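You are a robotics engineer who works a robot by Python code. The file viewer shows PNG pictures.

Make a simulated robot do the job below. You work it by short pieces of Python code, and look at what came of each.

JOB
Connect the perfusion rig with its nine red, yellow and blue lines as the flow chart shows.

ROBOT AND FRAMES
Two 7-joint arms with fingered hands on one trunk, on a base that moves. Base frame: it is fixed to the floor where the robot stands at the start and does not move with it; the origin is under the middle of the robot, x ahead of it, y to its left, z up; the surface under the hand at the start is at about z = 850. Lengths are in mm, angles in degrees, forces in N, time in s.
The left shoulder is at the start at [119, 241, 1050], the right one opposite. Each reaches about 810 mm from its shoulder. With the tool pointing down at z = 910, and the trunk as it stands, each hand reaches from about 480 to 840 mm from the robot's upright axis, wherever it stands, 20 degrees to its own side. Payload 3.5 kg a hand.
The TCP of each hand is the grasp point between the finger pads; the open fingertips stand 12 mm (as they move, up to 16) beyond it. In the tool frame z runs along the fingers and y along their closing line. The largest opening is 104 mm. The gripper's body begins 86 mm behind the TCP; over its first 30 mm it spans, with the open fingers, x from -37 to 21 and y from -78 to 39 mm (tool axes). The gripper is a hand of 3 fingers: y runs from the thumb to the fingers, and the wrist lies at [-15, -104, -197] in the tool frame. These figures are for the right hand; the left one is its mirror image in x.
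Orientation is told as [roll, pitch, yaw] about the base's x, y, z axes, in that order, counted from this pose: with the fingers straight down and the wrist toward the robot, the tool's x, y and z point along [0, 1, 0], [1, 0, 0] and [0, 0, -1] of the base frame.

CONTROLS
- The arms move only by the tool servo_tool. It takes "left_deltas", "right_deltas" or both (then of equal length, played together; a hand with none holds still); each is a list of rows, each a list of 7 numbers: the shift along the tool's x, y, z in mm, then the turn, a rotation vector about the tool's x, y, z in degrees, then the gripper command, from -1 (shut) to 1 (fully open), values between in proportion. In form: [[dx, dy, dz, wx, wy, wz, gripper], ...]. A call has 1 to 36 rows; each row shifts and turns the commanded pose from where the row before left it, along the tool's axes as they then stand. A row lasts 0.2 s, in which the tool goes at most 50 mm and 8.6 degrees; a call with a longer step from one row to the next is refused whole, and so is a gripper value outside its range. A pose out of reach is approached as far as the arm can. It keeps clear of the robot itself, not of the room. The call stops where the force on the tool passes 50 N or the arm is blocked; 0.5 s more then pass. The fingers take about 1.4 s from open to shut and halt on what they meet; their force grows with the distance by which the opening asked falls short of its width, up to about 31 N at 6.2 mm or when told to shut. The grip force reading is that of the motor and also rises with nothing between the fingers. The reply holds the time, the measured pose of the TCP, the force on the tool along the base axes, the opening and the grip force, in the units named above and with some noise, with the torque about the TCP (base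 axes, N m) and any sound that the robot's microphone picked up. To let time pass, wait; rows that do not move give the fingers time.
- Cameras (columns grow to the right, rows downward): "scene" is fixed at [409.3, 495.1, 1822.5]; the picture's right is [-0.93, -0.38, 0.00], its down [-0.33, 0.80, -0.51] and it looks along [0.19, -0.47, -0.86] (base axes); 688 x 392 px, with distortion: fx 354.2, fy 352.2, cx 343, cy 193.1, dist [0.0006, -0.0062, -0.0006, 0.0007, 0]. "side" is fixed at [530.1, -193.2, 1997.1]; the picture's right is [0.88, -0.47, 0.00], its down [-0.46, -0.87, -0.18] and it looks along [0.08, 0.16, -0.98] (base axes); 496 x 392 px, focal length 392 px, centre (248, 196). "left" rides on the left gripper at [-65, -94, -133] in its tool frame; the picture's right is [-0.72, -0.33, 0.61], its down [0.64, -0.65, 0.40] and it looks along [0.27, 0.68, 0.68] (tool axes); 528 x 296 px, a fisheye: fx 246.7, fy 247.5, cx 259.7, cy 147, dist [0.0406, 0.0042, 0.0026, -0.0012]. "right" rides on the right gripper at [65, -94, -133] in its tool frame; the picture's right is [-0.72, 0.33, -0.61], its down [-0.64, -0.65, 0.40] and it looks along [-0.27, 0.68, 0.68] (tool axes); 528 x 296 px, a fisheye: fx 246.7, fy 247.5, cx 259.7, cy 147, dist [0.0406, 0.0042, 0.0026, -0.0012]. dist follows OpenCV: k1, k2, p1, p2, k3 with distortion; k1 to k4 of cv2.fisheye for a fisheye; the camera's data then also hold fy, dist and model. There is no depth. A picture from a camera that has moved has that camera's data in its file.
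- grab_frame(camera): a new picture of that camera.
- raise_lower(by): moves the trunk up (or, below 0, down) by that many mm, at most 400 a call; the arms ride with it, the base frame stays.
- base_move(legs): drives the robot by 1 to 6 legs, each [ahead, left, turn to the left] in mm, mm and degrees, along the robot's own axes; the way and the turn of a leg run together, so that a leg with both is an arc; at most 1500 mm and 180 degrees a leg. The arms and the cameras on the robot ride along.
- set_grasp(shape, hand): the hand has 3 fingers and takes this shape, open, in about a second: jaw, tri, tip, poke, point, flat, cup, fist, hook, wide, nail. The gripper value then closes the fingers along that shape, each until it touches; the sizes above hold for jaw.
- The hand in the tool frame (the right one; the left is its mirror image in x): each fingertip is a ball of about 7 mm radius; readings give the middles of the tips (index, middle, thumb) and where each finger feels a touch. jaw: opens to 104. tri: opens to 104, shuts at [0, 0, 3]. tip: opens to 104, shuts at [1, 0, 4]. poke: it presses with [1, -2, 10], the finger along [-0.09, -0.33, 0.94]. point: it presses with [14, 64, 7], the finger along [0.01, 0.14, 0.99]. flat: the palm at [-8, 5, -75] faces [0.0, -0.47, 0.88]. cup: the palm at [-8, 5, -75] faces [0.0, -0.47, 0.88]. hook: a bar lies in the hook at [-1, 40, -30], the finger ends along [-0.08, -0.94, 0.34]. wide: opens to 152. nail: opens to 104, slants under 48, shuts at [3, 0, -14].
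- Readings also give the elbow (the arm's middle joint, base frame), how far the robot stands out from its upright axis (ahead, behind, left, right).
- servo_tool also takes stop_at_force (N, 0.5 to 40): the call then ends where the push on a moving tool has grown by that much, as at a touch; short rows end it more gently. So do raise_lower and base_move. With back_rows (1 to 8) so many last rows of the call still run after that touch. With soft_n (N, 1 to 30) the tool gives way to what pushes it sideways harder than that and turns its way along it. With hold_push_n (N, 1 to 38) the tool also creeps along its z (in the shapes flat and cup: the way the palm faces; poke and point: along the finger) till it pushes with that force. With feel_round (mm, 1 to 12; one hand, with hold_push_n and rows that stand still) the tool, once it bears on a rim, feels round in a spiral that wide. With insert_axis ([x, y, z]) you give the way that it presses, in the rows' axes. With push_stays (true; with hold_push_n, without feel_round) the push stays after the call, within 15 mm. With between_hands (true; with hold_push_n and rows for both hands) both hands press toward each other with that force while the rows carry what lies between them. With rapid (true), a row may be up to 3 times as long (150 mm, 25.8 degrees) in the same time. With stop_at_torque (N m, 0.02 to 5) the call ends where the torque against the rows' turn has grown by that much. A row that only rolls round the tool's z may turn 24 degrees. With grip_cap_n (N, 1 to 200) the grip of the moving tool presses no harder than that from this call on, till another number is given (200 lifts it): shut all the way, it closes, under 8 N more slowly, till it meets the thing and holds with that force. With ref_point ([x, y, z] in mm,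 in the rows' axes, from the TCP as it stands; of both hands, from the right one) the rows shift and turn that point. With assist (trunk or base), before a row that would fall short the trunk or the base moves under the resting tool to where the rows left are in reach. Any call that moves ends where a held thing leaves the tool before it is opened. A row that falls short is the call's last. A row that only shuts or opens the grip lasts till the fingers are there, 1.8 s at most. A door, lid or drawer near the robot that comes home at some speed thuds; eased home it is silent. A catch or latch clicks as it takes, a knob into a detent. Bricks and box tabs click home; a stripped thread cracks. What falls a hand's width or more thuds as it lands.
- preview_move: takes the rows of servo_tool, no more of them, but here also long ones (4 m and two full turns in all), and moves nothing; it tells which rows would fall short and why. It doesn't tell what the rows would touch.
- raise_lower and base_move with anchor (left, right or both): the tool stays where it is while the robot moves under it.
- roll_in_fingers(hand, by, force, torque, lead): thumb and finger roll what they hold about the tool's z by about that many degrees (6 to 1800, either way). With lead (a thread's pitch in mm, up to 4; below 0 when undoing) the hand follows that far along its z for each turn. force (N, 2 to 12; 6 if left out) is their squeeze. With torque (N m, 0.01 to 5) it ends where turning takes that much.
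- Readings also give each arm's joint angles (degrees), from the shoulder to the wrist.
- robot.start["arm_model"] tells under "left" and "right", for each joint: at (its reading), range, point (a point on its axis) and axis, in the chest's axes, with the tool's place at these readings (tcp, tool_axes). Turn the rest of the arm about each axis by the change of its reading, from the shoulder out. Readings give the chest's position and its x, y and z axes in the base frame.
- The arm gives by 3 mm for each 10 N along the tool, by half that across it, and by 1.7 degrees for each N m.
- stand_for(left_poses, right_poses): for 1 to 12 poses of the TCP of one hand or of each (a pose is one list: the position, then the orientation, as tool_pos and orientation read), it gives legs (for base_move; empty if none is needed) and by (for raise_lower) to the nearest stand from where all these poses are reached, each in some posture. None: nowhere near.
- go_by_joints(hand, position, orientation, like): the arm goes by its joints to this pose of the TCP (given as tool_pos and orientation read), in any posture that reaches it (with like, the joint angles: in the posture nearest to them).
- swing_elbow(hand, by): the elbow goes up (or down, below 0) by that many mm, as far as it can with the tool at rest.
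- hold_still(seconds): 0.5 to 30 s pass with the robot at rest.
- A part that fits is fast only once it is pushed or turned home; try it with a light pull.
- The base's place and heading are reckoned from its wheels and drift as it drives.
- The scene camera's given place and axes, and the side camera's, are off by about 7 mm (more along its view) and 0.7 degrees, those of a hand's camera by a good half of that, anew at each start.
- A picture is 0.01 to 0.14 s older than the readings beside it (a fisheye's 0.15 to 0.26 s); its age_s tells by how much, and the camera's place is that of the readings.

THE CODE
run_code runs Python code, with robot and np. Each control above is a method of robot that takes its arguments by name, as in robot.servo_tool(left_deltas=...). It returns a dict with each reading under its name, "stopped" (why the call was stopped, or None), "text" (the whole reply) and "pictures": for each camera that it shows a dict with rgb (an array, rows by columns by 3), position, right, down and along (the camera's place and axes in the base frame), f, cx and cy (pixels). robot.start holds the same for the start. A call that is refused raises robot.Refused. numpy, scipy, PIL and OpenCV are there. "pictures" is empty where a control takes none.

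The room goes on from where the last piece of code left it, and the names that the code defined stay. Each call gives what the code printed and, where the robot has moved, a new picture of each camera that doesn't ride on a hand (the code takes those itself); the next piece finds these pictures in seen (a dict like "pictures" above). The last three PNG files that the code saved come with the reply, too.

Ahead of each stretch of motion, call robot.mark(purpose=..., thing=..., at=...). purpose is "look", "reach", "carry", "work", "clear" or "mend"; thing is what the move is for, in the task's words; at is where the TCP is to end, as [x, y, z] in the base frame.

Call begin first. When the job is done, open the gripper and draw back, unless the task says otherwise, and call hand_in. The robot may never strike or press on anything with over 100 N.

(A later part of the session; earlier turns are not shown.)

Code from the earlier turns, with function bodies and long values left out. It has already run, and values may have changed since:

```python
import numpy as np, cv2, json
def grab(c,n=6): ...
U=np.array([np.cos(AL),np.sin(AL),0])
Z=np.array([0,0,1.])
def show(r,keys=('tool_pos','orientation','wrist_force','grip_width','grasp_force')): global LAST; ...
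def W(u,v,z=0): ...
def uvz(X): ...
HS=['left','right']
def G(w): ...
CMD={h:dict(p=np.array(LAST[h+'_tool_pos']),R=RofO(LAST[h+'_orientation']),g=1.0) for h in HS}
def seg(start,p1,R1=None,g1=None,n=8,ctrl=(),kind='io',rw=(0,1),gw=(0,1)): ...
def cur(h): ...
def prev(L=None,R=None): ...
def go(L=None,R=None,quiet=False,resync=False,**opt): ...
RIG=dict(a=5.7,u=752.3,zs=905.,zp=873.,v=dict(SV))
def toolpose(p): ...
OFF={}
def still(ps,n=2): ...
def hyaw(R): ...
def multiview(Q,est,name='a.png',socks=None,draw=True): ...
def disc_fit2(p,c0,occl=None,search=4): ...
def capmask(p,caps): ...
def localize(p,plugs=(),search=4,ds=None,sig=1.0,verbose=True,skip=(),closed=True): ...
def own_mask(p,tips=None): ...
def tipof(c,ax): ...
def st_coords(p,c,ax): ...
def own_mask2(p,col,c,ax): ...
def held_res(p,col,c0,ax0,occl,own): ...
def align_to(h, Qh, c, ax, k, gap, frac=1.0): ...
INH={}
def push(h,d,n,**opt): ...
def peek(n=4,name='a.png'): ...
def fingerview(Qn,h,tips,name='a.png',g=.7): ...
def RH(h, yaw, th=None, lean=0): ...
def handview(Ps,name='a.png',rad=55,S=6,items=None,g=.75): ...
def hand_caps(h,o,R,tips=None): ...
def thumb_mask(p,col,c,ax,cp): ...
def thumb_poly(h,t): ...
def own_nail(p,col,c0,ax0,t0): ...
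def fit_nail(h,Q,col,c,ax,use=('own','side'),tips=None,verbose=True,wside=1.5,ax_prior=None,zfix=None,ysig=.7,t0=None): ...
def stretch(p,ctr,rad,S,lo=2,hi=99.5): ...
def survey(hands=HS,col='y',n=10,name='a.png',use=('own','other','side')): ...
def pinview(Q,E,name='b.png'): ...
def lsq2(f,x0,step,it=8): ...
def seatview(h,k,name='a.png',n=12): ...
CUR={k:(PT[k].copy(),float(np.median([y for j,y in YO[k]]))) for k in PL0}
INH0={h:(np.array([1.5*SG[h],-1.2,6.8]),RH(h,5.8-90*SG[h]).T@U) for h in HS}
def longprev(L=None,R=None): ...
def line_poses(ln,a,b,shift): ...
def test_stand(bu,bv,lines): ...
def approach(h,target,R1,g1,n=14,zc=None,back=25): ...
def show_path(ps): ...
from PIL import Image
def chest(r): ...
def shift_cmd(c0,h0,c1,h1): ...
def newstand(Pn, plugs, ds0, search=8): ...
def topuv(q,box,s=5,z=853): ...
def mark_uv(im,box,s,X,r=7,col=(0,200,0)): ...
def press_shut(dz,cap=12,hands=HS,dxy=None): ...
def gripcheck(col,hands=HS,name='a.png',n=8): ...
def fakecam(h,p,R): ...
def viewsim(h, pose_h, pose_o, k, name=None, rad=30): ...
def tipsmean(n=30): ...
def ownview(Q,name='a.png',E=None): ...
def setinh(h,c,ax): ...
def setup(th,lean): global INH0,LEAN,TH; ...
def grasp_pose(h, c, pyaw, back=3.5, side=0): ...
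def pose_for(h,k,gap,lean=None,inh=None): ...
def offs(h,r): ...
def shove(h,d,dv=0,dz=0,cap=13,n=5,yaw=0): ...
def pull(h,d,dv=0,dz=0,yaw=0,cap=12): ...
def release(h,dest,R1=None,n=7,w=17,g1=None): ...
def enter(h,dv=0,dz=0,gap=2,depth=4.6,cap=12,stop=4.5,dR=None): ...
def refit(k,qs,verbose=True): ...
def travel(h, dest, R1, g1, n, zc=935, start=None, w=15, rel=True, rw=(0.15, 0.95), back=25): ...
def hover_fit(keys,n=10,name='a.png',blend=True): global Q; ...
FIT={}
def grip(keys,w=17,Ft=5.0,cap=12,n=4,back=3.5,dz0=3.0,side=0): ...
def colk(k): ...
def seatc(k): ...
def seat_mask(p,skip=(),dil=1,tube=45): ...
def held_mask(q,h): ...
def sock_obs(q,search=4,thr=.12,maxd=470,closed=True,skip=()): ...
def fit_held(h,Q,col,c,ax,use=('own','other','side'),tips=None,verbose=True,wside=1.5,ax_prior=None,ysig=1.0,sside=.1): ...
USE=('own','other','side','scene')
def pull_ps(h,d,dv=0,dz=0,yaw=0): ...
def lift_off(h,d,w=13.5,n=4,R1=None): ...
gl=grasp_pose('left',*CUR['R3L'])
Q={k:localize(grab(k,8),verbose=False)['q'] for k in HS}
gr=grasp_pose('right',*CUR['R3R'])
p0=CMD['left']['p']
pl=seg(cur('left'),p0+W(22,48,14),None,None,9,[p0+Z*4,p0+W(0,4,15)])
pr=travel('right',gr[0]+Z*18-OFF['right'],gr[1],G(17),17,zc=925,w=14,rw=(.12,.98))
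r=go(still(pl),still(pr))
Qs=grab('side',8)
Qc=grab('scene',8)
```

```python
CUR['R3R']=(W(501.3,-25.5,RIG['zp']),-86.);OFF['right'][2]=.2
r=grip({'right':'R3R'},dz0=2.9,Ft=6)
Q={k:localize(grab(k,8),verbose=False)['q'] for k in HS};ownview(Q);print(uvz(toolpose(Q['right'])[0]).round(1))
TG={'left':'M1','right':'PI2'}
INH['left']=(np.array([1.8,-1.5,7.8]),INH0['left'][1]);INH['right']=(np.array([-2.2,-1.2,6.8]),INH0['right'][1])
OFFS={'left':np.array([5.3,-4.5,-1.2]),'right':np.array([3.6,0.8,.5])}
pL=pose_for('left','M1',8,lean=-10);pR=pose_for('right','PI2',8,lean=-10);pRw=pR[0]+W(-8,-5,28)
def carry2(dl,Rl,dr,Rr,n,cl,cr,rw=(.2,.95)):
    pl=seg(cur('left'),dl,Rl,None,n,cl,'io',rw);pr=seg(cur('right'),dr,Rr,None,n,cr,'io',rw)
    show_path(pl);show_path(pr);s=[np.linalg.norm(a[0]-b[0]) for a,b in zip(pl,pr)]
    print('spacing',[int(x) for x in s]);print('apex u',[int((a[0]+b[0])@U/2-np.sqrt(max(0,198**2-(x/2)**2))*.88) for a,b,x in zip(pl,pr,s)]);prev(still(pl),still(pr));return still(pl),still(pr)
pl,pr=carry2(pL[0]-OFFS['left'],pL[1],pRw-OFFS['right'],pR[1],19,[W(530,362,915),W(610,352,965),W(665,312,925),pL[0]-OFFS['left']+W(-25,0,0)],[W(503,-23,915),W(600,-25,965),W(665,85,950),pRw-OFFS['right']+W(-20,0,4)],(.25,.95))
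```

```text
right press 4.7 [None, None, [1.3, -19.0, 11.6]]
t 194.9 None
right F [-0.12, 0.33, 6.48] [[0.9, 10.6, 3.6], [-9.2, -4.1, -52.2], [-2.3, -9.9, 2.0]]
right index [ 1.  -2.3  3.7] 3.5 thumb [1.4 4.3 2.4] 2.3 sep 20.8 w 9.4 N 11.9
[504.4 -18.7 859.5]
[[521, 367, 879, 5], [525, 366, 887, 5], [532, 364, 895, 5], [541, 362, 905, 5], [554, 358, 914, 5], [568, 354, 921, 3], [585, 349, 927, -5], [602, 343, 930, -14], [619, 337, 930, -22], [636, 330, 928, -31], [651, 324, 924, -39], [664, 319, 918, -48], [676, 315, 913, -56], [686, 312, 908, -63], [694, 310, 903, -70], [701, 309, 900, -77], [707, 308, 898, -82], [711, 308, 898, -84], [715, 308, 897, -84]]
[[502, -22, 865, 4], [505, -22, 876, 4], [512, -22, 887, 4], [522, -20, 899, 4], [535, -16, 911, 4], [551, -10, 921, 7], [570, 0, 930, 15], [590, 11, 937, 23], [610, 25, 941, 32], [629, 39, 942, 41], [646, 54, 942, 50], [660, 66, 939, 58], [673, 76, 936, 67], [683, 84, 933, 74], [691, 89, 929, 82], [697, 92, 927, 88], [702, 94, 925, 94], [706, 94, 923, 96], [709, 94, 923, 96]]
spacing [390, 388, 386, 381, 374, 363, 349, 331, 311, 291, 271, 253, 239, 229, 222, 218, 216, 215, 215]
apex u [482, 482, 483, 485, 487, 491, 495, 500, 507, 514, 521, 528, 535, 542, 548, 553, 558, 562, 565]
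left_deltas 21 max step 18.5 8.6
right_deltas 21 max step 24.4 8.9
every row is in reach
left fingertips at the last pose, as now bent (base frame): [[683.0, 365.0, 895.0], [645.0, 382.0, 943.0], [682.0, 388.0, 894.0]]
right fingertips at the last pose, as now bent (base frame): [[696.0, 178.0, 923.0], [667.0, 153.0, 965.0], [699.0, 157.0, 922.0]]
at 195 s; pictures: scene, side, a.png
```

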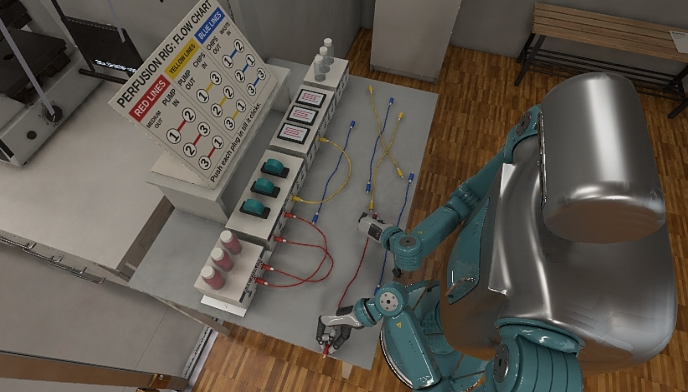

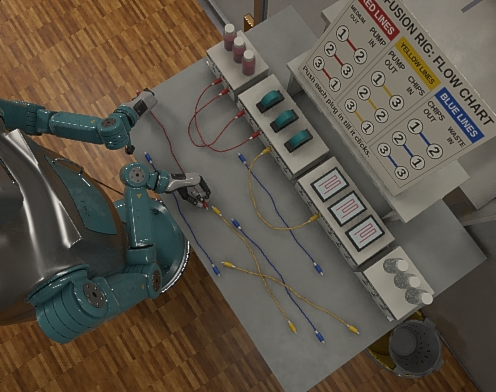

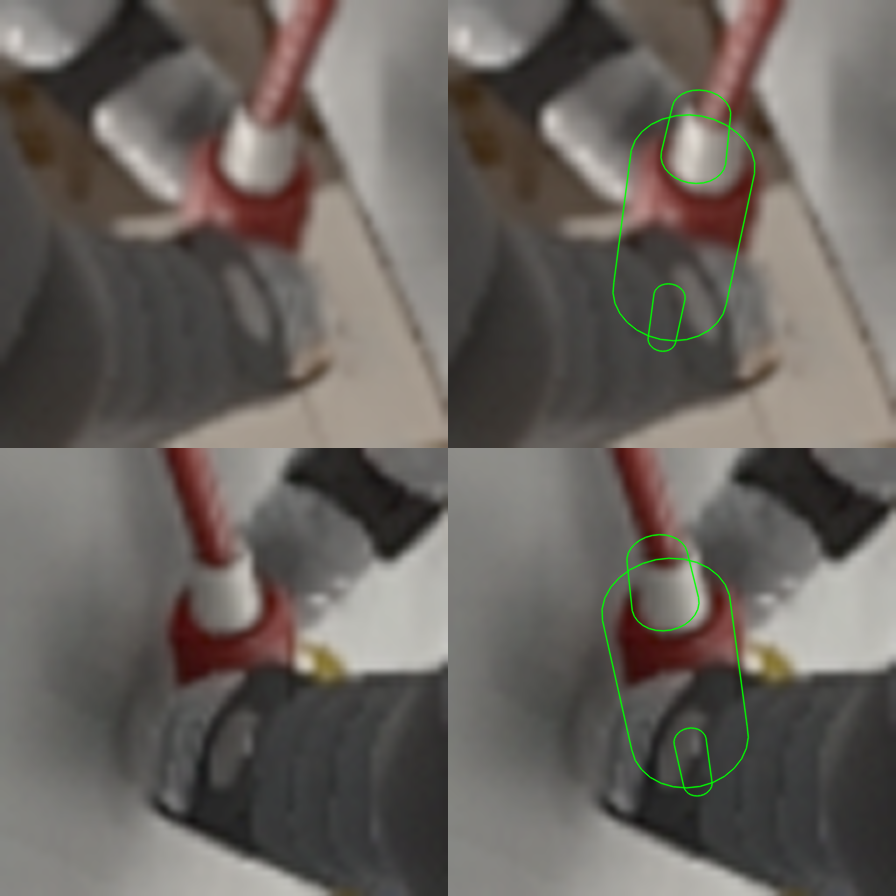

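```python
pl,pr=carry2(pL[0]-OFFS['left'],pL[1],pRw-OFFS['right'],pR[1],20,[W(530,362,915),W(610,352,965),W(665,312,925),pL[0]-OFFS['left']+W(-25,0,0)],[W(503,-23,915),W(600,-25,965),W(665,85,950),pRw-OFFS['right']+W(-20,0,4)],(.23,.96))
robot.mark(purpose='carry',thing='red line to MEDIUM OUT 1 and PUMP IN 2',at=list(map(float,pL[0])))
r=go(pl,pr);offs('left',r);offs('right',r)
for h in HS: OFF[h]=OFFS[h].copy()
Q,E,Ln=survey(['left'],'r',n=14,use=USE);pinview(Q,E)
```

```text
[[521, 367, 879, 5], [525, 366, 886, 5], [531, 364, 894, 5], [539, 362, 903, 5], [550, 359, 911, 5], [564, 355, 919, 2], [579, 351, 925, -5], [595, 345, 929, -12], [611, 339, 930, -20], [628, 333, 929, -28], [643, 327, 926, -36], [657, 322, 921, -43], [669, 318, 916, -51], [679, 314, 911, -58], [688, 311, 906, -65], [696, 310, 903, -71], [702, 309, 900, -77], [707, 308, 898, -81], [711, 308, 898, -84], [715, 308, 897, -84]]
[[502, -22, 865, 4], [505, -22, 874, 4], [511, -22, 885, 4], [519, -20, 896, 4], [531, -17, 908, 4], [546, -12, 918, 7], [563, -4, 927, 14], [582, 6, 934, 22], [601, 19, 939, 30], [619, 32, 942, 38], [636, 46, 942, 46], [652, 59, 941, 54], [665, 70, 938, 62], [676, 79, 935, 69], [685, 86, 932, 76], [692, 90, 929, 82], [698, 92, 926, 88], [702, 94, 924, 93], [706, 94, 923, 96], [709, 94, 923, 96]]
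spacing [390, 389, 386, 382, 376, 367, 354, 339, 321, 301, 282, 263, 248, 236, 227, 221, 217, 216, 215, 215]
apex u [482, 482, 483, 484, 487, 489, 493, 498, 504, 510, 517, 524, 531, 537, 543, 549, 554, 558, 562, 565]
left_deltas 22 max step 17.6 7.9
right_deltas 22 max step 23.1 8.1
every row is in reach
left fingertips at the last pose, as now bent (base frame): [[683.0, 365.0, 895.0], [645.0, 382.0, 943.0], [682.0, 388.0, 894.0]]
right fingertips at the last pose, as now bent (base frame): [[696.0, 178.0, 923.0], [667.0, 153.0, 966.0], [699.0, 157.0, 923.0]]
t 198.2 stopped: stopped in row 15 (right hand): the held thing left the tool; the commanded pose is now the measured one
  left [[631.8, 379.1, 917.2], [43.7, -7.8, -48.6], [0.4, 0.0, -0.3], 7.0, 11.9]
  right [[651.9, 134.0, 940.6], [-44.1, -7.9, 59.2], [0.8, 0.0, 0.6], 0.0, 6.0]
  extra {'left_touch': [[-1.5, 4.1, 4.4], None, [1.2, -7.1, 4.5]], "left joints allow a turn about the tool's z of": [240.0, -60.0], "right joints allow a turn about the tool's z of": [50.0, -210.0], 'heard': 'thud', 'stopped in row 15 (right hand)': 'the held thing left the tool; the commanded pose is now the measured one'}
left index [-0.8 -3.8  0.2] 1.2 thumb [-2.4  5.1  2.2] 2.5 sep 20.6 w 7.0 N 11.9
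right touch None
left dv [ 0.13 -1.29 -0.27 -0.12 -0.01 -0.  ] {'SM3': [0.54, -0.41, 0.3], 'SPI1': [0.16, 0.21, 0.3], 'PI2': [-0.11, 0.01, 0.12]}
right dv [ 0.44 -0.53  0.05 -0.06 -0.04 -0.02] {'M1': [0.13, 0.01, 0.13], 'SM2': [-0.66, 0.33, 0.3], 'SM3': [-0.58, -0.33, 0.3], 'PI2': [0.31, -0.02, 0.32], 'SPO1': [-0.96, 0.33, 0.37], 'PO2': [0.15, -0.05, 0.17]}
left rigid prediction [-61.4  25.2  18.8]
left in tool [ 0.  -2.6  5.9] yaw 30.1 pitch 0.2 tips above axis 2.9 along -0.8 e 1.07 ['own', 'side', 'scene'] shifts [ 0.21  0.48 -0.23 -0.01 -0.15 -0.41]
   tip-socket M1 [-63.1  23.   19.4] off [ 5.2 -0.3 -1.7]
at 199 s; pictures: scene, side, a.png, b.png
```

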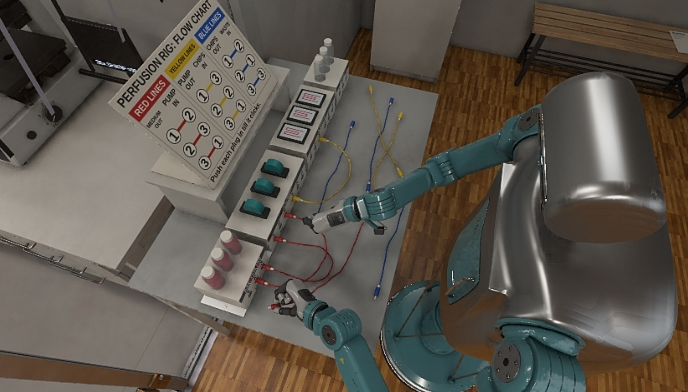

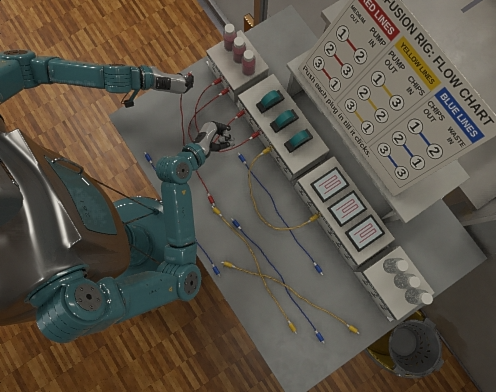

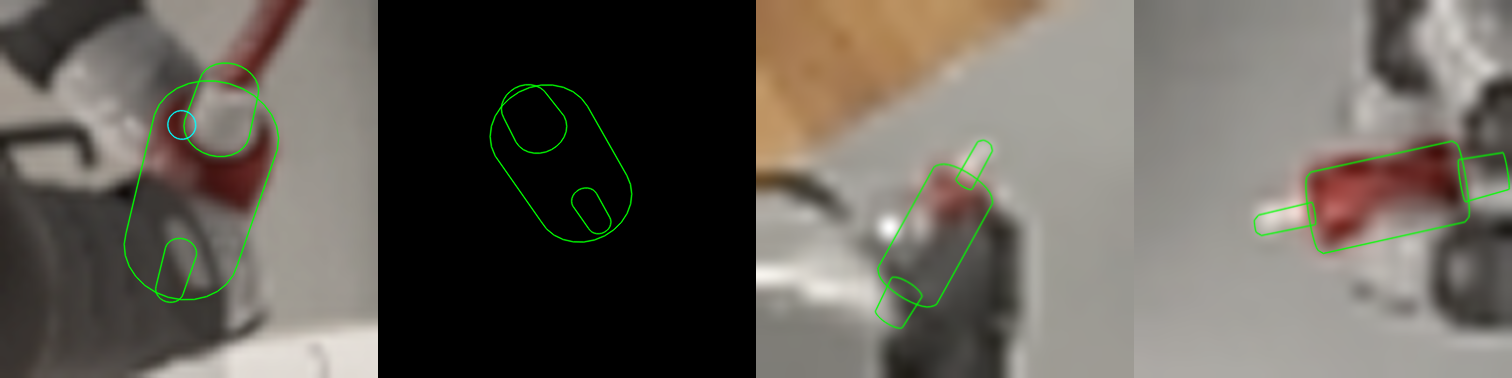

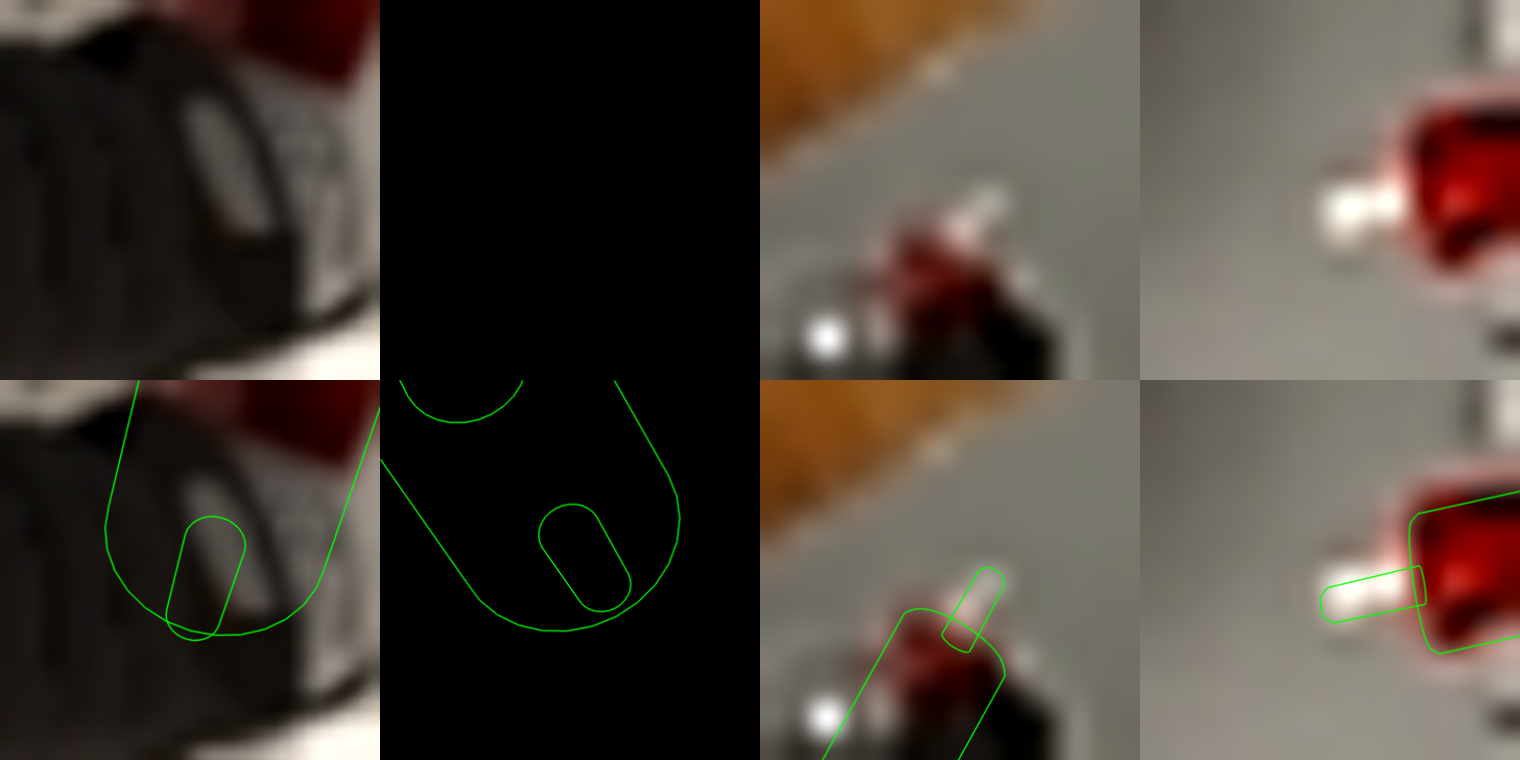

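```python
Qs=grab('side',10);Qc=grab('scene',10)
Image.fromarray(np.vstack([topuv(q,(400,770,-200,400),2.4,856) for q in (Qs,Qc)])).save('a.png')
print(r['right_joint angles'],r['left_joint angles'],r['left_fingertips'],r['right_fingertips'],{h:[j['range'] for j in robot.start['arm_model'][h]['joints']] if 'joints' in robot.start['arm_model'][h] else list(robot.start['arm_model'][h]) for h in HS})
print(r['text'])
```

```text
[32.0, 12.6, -52.0, 108.6, -11.7, -68.8, -6.4] [22.4, 40.5, -38.3, 115.6, 6.8, -49.3, -10.2] [[-0.7, 7.9, 4.2], [9.7, -2.1, -58.8], [3.6, -12.2, 2.3]] [[0.8, 6.9, 5.5], [-8.7, -4.4, -47.2], [-1.1, -6.7, 3.4]] {'left': ['at', 'range', 'point', 'axis', 'slides', 'tcp', 'tool_axes'], 'right': ['at', 'range', 'point', 'axis', 'slides', 'tcp', 'tool_axes']}
t: 198.2
left_tool_pos: [631.8, 379.1, 917.2]
left_orientation: [43.7, -7.8, -48.6]
left_wrist_force: [0.4, 0.0, -0.3]
left_ft_torque: [0.01, 0.0, 0.01]
left_grip_width: 7.0
left_grasp_force: 11.9
left_shape: tip
left_fingertips: [[-0.7, 7.9, 4.2], [9.7, -2.1, -58.8], [3.6, -12.2, 2.3]]
left_touch: [[-1.5, 4.1, 4.4], -, [1.2, -7.1, 4.5]]
left_joint angles: [22.4, 40.5, -38.3, 115.6, 6.8, -49.3, -10.2]
left_elbow: [229.1, 550.9, 1024.8]
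right_tool_pos: [651.9, 134.0, 940.6]
right_orientation: [-44.1, -7.9, 59.2]
right_wrist_force: [0.8, 0.0, 0.6]
right_ft_torque: [0.01, -0.06, -0.02]
right_grip_width: 0.0
right_grasp_force: 6.0
right_shape: tip
right_fingertips: [[0.8, 6.9, 5.5], [-8.7, -4.4, -47.2], [-1.1, -6.7, 3.4]]
right_joint angles: [32.0, 12.6, -52.0, 108.6, -11.7, -68.8, -6.4]
right_elbow: [358.6, -144.5, 989.9]
left joints allow a turn about the tool's z of: [240.0, -60.0]
right joints allow a turn about the tool's z of: [50.0, -210.0]
trunk travel left (down, up): [-345.0, 409.0]
robot x, y, heading: [129.3, 117.5, 5.7]
stands out: [545.0, 240.0, 499.0, 349.0]
chest position: [160.1, 120.2, 1251.1]
chest axes: [[0.9905, 0.1006, -0.0937], [-0.1011, 0.9949, 0.0], [0.0932, 0.0094, 0.9956]]
heard: thud
stopped in row 15 (right hand): the held thing left the tool; the commanded pose is now the measured one
at 199 s; pictures: a.png
```

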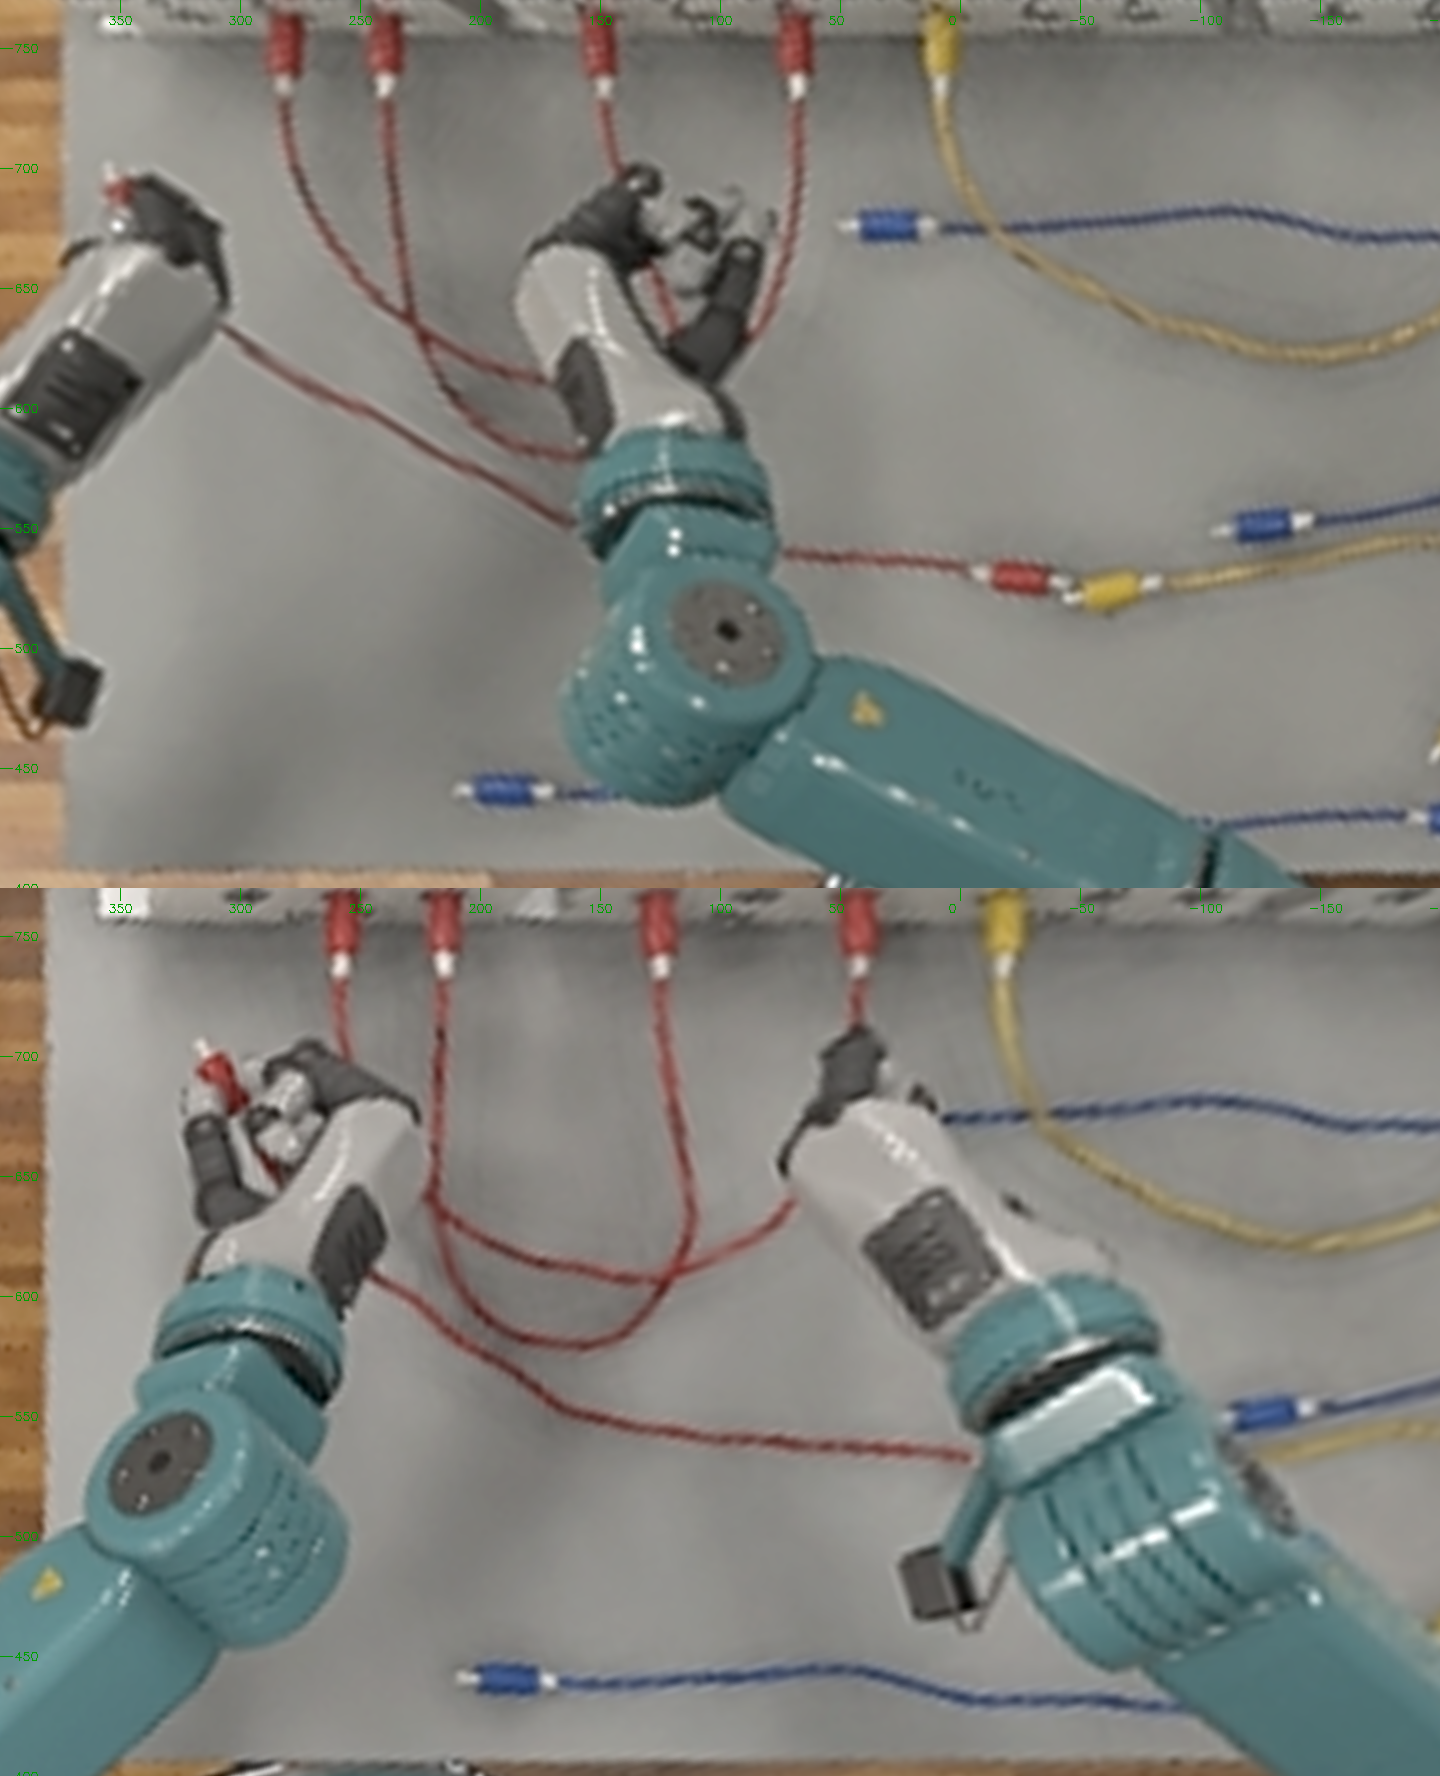

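```python
f=refit('R3R',[(Qs,W(529,-25,RIG['zp']))])[0];CUR['R3R']=f[:2]
Q={h:localize(grab(h,8))['q'] for h in HS}
for h in HS: OFF[h]=toolpose(Q[h])[0]-CMD[h]['p'];print(h,OFF[h].round(1),CMD[h]['g'])
gr=grasp_pose('right',*CUR['R3R'])
robot.mark(purpose='mend',thing='red plug that slipped out: pick it up again',at=list(map(float,gr[0])))
pr=travel('right',gr[0]+Z*18-OFF['right'],gr[1],G(17),12,zc=925,rel=False,rw=(0,1),back=10)
yl=hyaw(CMD['left']['R']);pt=CMD['left']['p']+W(-2,-4,0);pt[2]=862.5-max(OFF['left'][2],-1)
pl=seg(cur('left'),pt,RH('left',yl,lean=LEAN),None,9,[pt+Z*10])
_=prev(still(pl),still(pr))
r=go(still(pl),still(pr),grip_cap_n=7);offs('left',r)
Qs=grab('side',8);hover_fit({'right':'R3R'});refit('R3R',[(Qs,FIT['R3R'][0])])
Q['left']=localize(grab('left',8))['q'];print(uvz(toolpose(Q['left'])[0]).round(1),(toolpose(Q['left'])[0]-CMD['left']['p']).round(1))
```

```text
R3R side [529.1 -25.3 856.6] -90.6 1.4
left dv [ 0.16 -1.28 -0.31 -0.11 -0.01 -0.  ] {'SM3': [0.54, -0.42, 0.3], 'SPI1': [0.17, 0.2, 0.3], 'PI2': [-0.11, 0.02, 0.12]}
right dv [ 0.43 -0.49  0.07 -0.06 -0.04 -0.02] {'M1': [0.12, 0.01, 0.13], 'SM2': [-0.68, 0.34, 0.3], 'SM3': [-0.6, -0.33, 0.3], 'PI2': [0.28, -0.03, 0.25], 'SPO1': [-0.99, 0.34, 0.38], 'PO2': [0.13, -0.04, 0.17]}
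left [ 5.2 -0.3 -1.7] -1.0
right [ 2.9 -0.2 -0.8] -1.0
left_deltas 14 max step 8.8 0.5
right_deltas 14 max step 23.3 6.4
every row is in reach
left fingertips at the last pose, as now bent (base frame): [[637.0, 370.0, 860.0], [599.0, 356.0, 911.0], [624.0, 387.0, 861.0]]
right fingertips at the last pose, as now bent (base frame): [[532.0, 33.0, 876.0], [520.0, 63.0, 920.0], [523.0, 33.0, 877.0]]
t 201.5 stopped: None
  left [[628.9, 376.6, 863.3], [45.1, -4.3, -48.6], [-0.9, -0.6, 0.0], 7.0, 3.2]
  right [[526.1, 35.9, 880.7], [-45.1, -4.5, -0.6], [0.2, -0.1, 0.2], 16.7, 0.1]
  extra {'left_mean force': [-0.04, 0.05, -0.02], 'left_touch': [[-1.9, 5.0, 5.1], None, [-0.8, -7.5, 4.5]], 'right_mean force': [-0.08, -0.02, -0.45], "left joints allow a turn about the tool's z of": [230.0, -50.0], "right joints allow a turn about the tool's z of": [10.0, -70.0]}
left index [-0.6 -4.8  1. ] 1.5 thumb [-1.9  5.5  1.3] 1.8 sep 22.9 w 7.0 N 3.2
right dv [ 0.9   0.62 -0.07 -0.02 -0.01  0.09] {'SPO1': [-0.46, 0.67, 0.36], 'PO2': [0.06, -0.1, 0.27], 'PO3': [0.07, -0.12, 0.16]}
right R3R moved [-3.  -2.8  0. ] yaw -84.1 was -90.6 e 1.22 off [ 1.   2.4 -0.4]
R3R side [527.1 -30.6 856.6] -83.0 1.89
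left dv [-0.51 -0.72  0.88 -0.02 -0.04 -0.06] {'SPI1': [-0.02, 0.1, 0.3], 'PI2': [-0.05, -0.15, 0.25]}
[668.6 309.1 862.3] [ 3.6  0.4 -1.2]
at 202 s; pictures: scene, side, a.png
```

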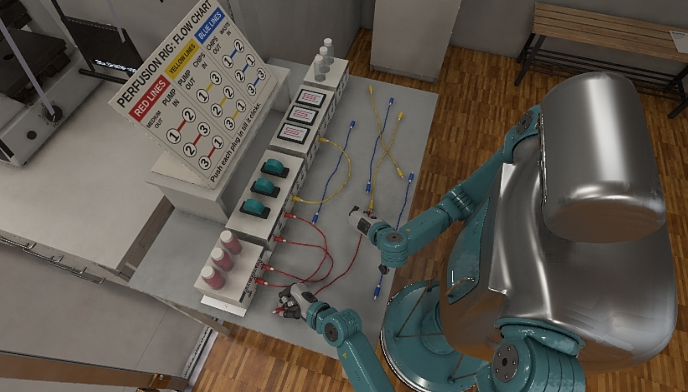

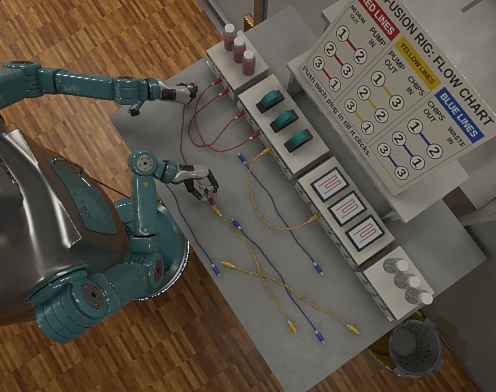

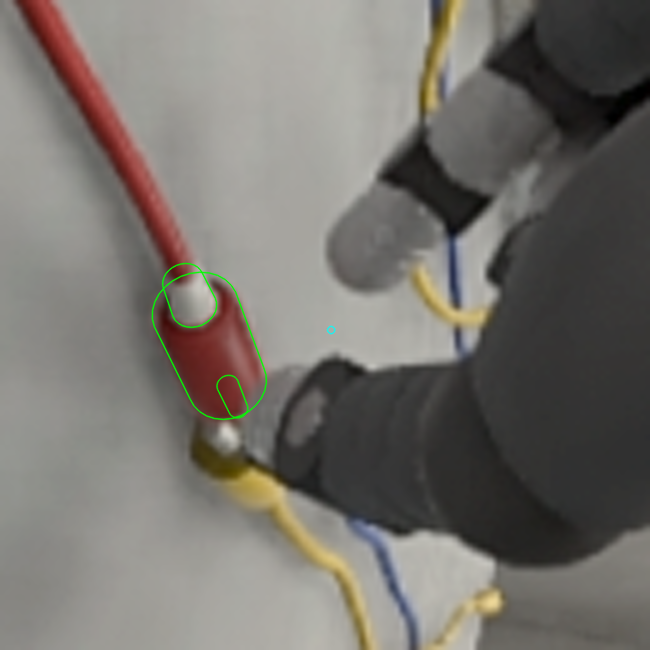

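```python
def grip(keys,w=17,Ft=5.2,cap=11,n=4,back=3.5,dz0=3.0,side=0,regrip=()):
    ps={};gp={}
    for h,k in keys.items():
        gp[h]=grasp_pose(h,*CUR[k],back=back,side=side);t=gp[h][0]-OFF[h]-Z*dz0
        if h in regrip:
            p,R,g=cur(h);a=[(p,R,G(14))];ps[h]=still(a+seg(a[0],t,gp[h][1],None,n-1),2)
        else: ps[h]=still(seg(cur(h),t,gp[h][1],G(w) if abs(G(w)-CMD[h]['g'])>.05 else None,n,[t+Z*7],gw=(0,.5)),2)
    r=go(ps.get('left'),ps.get('right'),quiet=True)
    if r['stopped']: show(r);return r
    for h in keys:
        Fz=r.get(h+'_mean force',r[h+'_wrist_force'])[2];t=r.get(h+'_touch');print(h,'press',Fz,t,r[h+'_fingertips'])
        p,R,g=cur(h);p=p-Z*np.clip((Ft-Fz)/1.8,-1.5,2.5)
        ps[h]=[(p,R,g)]+[(p,R,-1.0)]*3
    if any(t_[2] is None for t_ in [r.get(h+'_touch') or [None]*3 for h in keys]): print('a thumb does not touch: check');return r
    r=go(ps.get('left'),ps.get('right'),quiet=True,grip_cap_n=cap);print('t',r['t'],r['stopped'])
    for h in keys: print(h,'F',r.get(h+'_mean force',r[h+'_wrist_force']),r[h+'_fingertips']);offs(h,r)
    return r
o,R=toolpose(Q['left']);OFF['left']=o-CMD['left']['p'];OFF['left'][2]=-.9
c=o+R@np.array([.5,-2.2,6.3]);c[2]=RIG['zp'];CUR['R3L']=(c,hyaw(CMD['left']['R'])+88)
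CUR['R3R']=(W(526.4,-29,RIG['zp']),-84.);OFF['right'][2]=0
r=grip({'left':'R3L','right':'R3R'},regrip=('left',))
Q={k:localize(grab(k,8),verbose=False)['q'] for k in HS};ownview(Q);print([uvz(toolpose(Q[h])[0]).round(1) for h in HS])
```

```text
left press 4.35 [None, None, [-0.2, -18.1, 12.1]] [[-0.8, 14.6, 3.7], [9.3, -2.4, -53.1], [3.0, -15.3, 3.6]]
right press 6.37 [None, None, [1.5, -18.9, 12.8]] [[-0.7, 15.1, 4.2], [-9.1, -2.4, -46.8], [-1.4, -17.1, 3.2]]
t 205.1 None
left F [0.32, 0.97, 6.39] [[-2.4, 8.1, 4.6], [9.7, -4.4, -55.1], [1.8, -12.9, 3.2]]
left index [-0.8 -1.2  3.4] 3.0 thumb [-1.2  4.1  0.9] 1.1 sep 21.5 w 3.7 N 10.8
right F [0.5, -1.19, 7.61] [[2.0, 10.0, 3.5], [-9.0, -2.9, -55.1], [-1.2, -10.5, 2.8]]
right index [ 0.5 -1.1  4.7] 3.8 thumb [1.4 4.8 1.5] 1.6 sep 20.8 w 7.3 N 10.7
[array([668. , 309.6, 861.3]), array([528.4, -24.7, 860.7])]
at 205 s; pictures: scene, side, a.png
```

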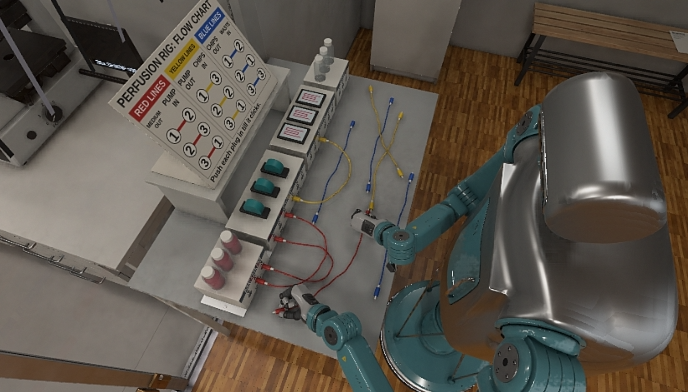

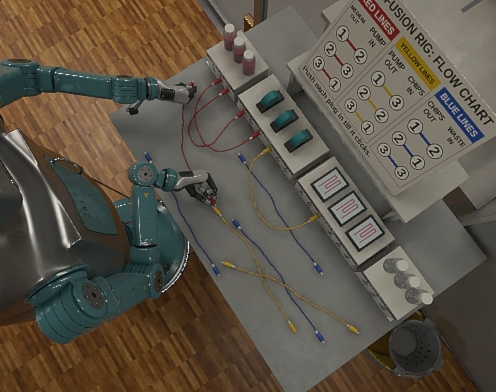

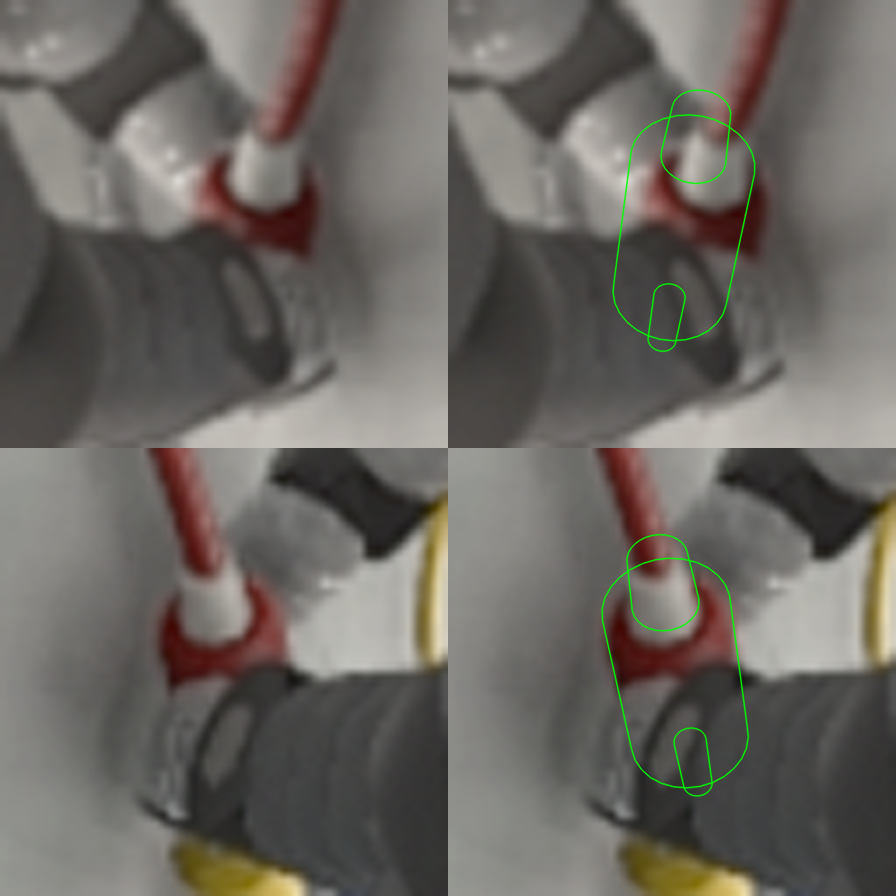

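```python
robot.mark(purpose='carry',thing='red line to MEDIUM OUT 1 and PUMP IN 2',at=list(map(float,pL[0])))
ps={h:still(seg(cur(h),CMD[h]['p']+Z*14,None,None,4,[CMD[h]['p']+Z*3]),2) for h in HS}
r=go(ps['left'],ps['right'],grip_cap_n=8,quiet=True)
for h in HS: print(r[h+'_fingertips']);offs(h,r)
Q={k:localize(grab(k,10),verbose=False)['q'] for k in HS};ownview(Q)
```

```text
[[-0.6, 10.1, 3.9], [9.1, -3.1, -55.6], [1.1, -13.5, 3.1]]
left index [-0.7 -5.5  0.2] 1.0 thumb [-1.4  5.9  1. ] 1.3 sep 23.7 w 7.1 N 3.4
[[1.0, 10.0, 3.6], [-9.0, -2.6, -56.0], [-0.1, -13.2, 2.6]]
right index [ 0.5 -4.4  0.1] 0.7 thumb [0.4 6.6 1.5] 0.9 sep 23.2 w 6.5 N 3.8
at 206 s; pictures: scene, side, a.png
```

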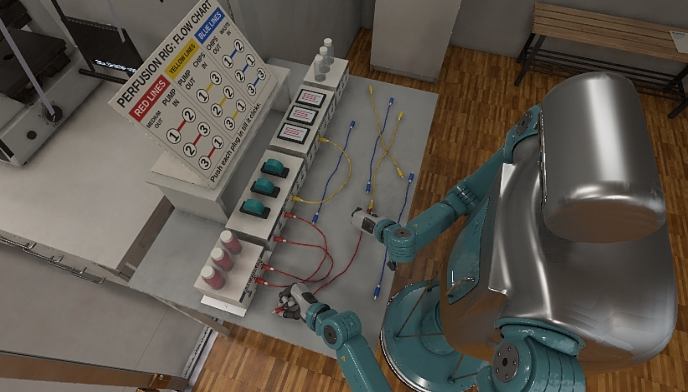

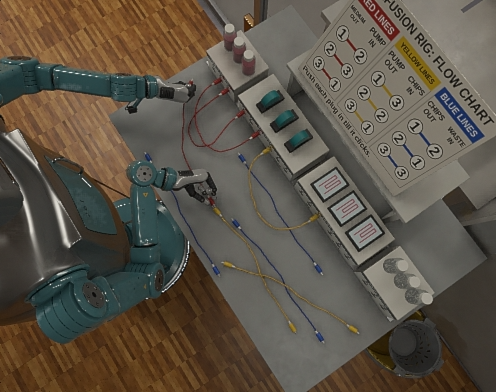

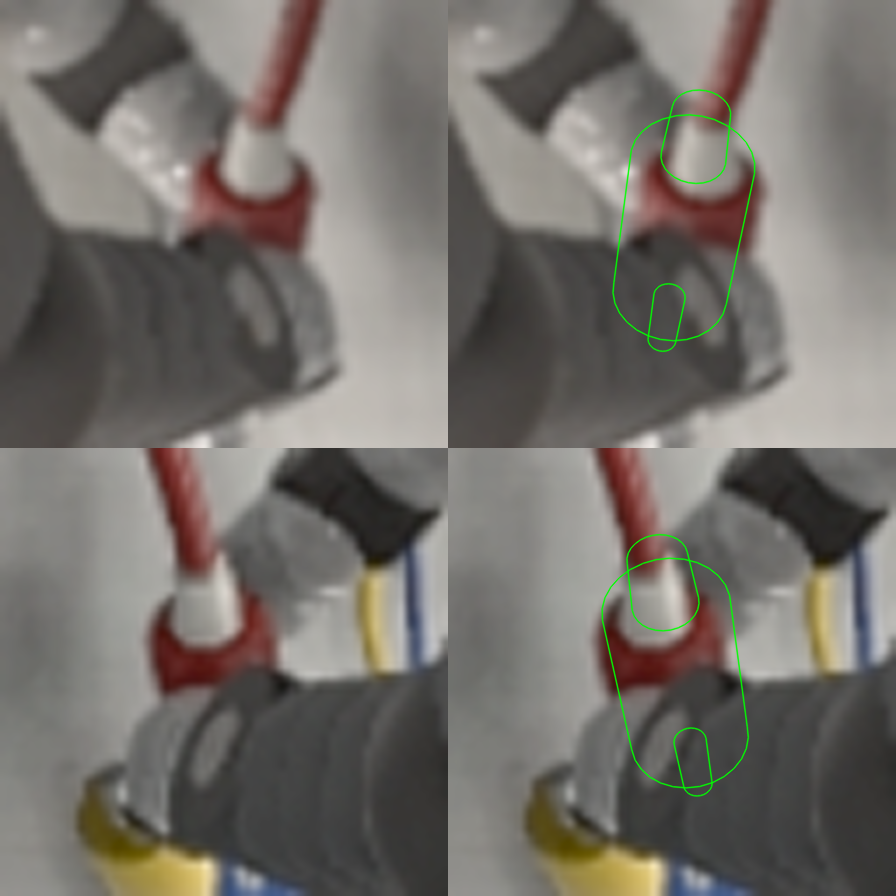

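```python
OFFS={'left':np.array([3.6,0.2,-.9]),'right':np.array([3.4,0.3,0])}
for h in HS: OFF[h]=OFFS[h].copy()
pL=pose_for('left','M1',8,lean=-10);pR=pose_for('right','PI2',8,lean=-10);pRw=pR[0]+W(-8,-5,28)
pl,pr=carry2(pL[0]-OFFS['left'],pL[1],pRw-OFFS['right'],pR[1],17,[W(662,309,912),W(672,308,915),pL[0]-OFFS['left']+W(-25,0,0)],[W(530,-24,920),W(605,-20,965),W(665,85,950),pRw-OFFS['right']+W(-20,0,4)],(.12,.98))
r=go(pl,pr);offs('left',r);offs('right',r)
if not r['stopped']: Q,E,Ln=survey(['left'],'r',n=14,use=USE);pinview(Q,E)
```

```text
[[663, 310, 877, -51], [663, 310, 883, -51], [664, 309, 889, -51], [665, 309, 894, -53], [666, 309, 899, -56], [668, 308, 903, -58], [671, 308, 905, -61], [674, 307, 906, -64], [679, 307, 906, -67], [683, 306, 905, -70], [689, 305, 903, -73], [694, 305, 901, -75], [699, 304, 900, -78], [704, 304, 898, -80], [709, 303, 898, -82], [713, 303, 897, -84], [716, 303, 897, -84]]
[[527, -25, 880, 6], [531, -25, 890, 6], [538, -23, 901, 7], [548, -19, 912, 13], [562, -12, 923, 19], [579, -3, 932, 26], [597, 10, 938, 34], [617, 25, 942, 42], [635, 42, 943, 49], [652, 57, 942, 57], [666, 70, 939, 65], [678, 81, 935, 72], [688, 88, 931, 79], [695, 92, 928, 85], [701, 94, 926, 90], [705, 95, 924, 94], [709, 95, 923, 96]]
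spacing [361, 359, 355, 348, 338, 324, 308, 289, 271, 253, 238, 226, 218, 214, 211, 210, 210]
apex u [524, 524, 523, 523, 523, 523, 524, 526, 529, 533, 538, 543, 548, 553, 557, 561, 564]
left_deltas 19 max step 5.9 3.0
right_deltas 19 max step 24.7 7.9
every row is in reach
left fingertips at the last pose, as now bent (base frame): [[684.0, 365.0, 895.0], [646.0, 382.0, 941.0], [682.0, 388.0, 893.0]]
right fingertips at the last pose, as now bent (base frame): [[696.0, 178.0, 922.0], [664.0, 153.0, 968.0], [699.0, 155.0, 920.0]]
t 210.4 stopped: None
  left [[680.8, 374.0, 896.9], [45.1, -9.8, -84.2], [0.0, -0.3, -0.4], 5.6, 3.8]
  right [[695.6, 166.6, 922.9], [-44.9, -10.0, 95.8], [-0.3, 0.0, 0.3], 4.3, 3.9]
  extra {'left_mean force': [0.12, -0.04, -0.12], 'left_touch': [[-1.7, 4.9, 5.2], None, [0.3, -8.1, 5.1]], 'right_mean force': [-0.32, 0.04, 0.17], 'right_touch': [[1.7, 4.1, 5.8], None, [0.2, -7.0, 5.1]], "left joints allow a turn about the tool's z of": [220.0, -180.0], "right joints allow a turn about the tool's z of": [50.0, -220.0]}
left index [-0.5 -3.7  1.2] 1.8 thumb [-1.4  5.   2. ] 1.5 sep 21.9 w 5.6 N 3.8
right index [ 0.8 -5.   1.3] 2.3 thumb [2.  5.6 1.8] 1.7 sep 21.9 w 4.3 N 3.9
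left dv [-0.1  -0.19 -0.28  0.04  0.01 -0.  ] {'SPI1': [-0.18, -0.12, 0.3], 'SPI3': [0.27, 0.12, 0.3]}
right dv [ 0.91 -1.25 -1.21  0.02  0.03 -0.11] {'SM2': [-0.01, 0.29, 0.34], 'SM3': [0.2, -0.04, 0.3], 'SPI3': [-0.25, -0.0, 0.33]}
left rigid prediction [-7.   0.7 -0.1]
left in tool [ 1.2 -1.2  7.7] yaw -1.8 pitch 3.9 tips above axis 2.3 along -3.5 e 0.98 ['own', 'other', 'side', 'scene'] shifts [-0.03  0.71  0.01  0.11 -0.3   0.1   0.09 -0.13]
   tip-socket M1 [-7.6 -0.2  0.9] off [ 4.5  1.1 -1.1]
at 210 s; pictures: scene, side, a.png, b.png
```

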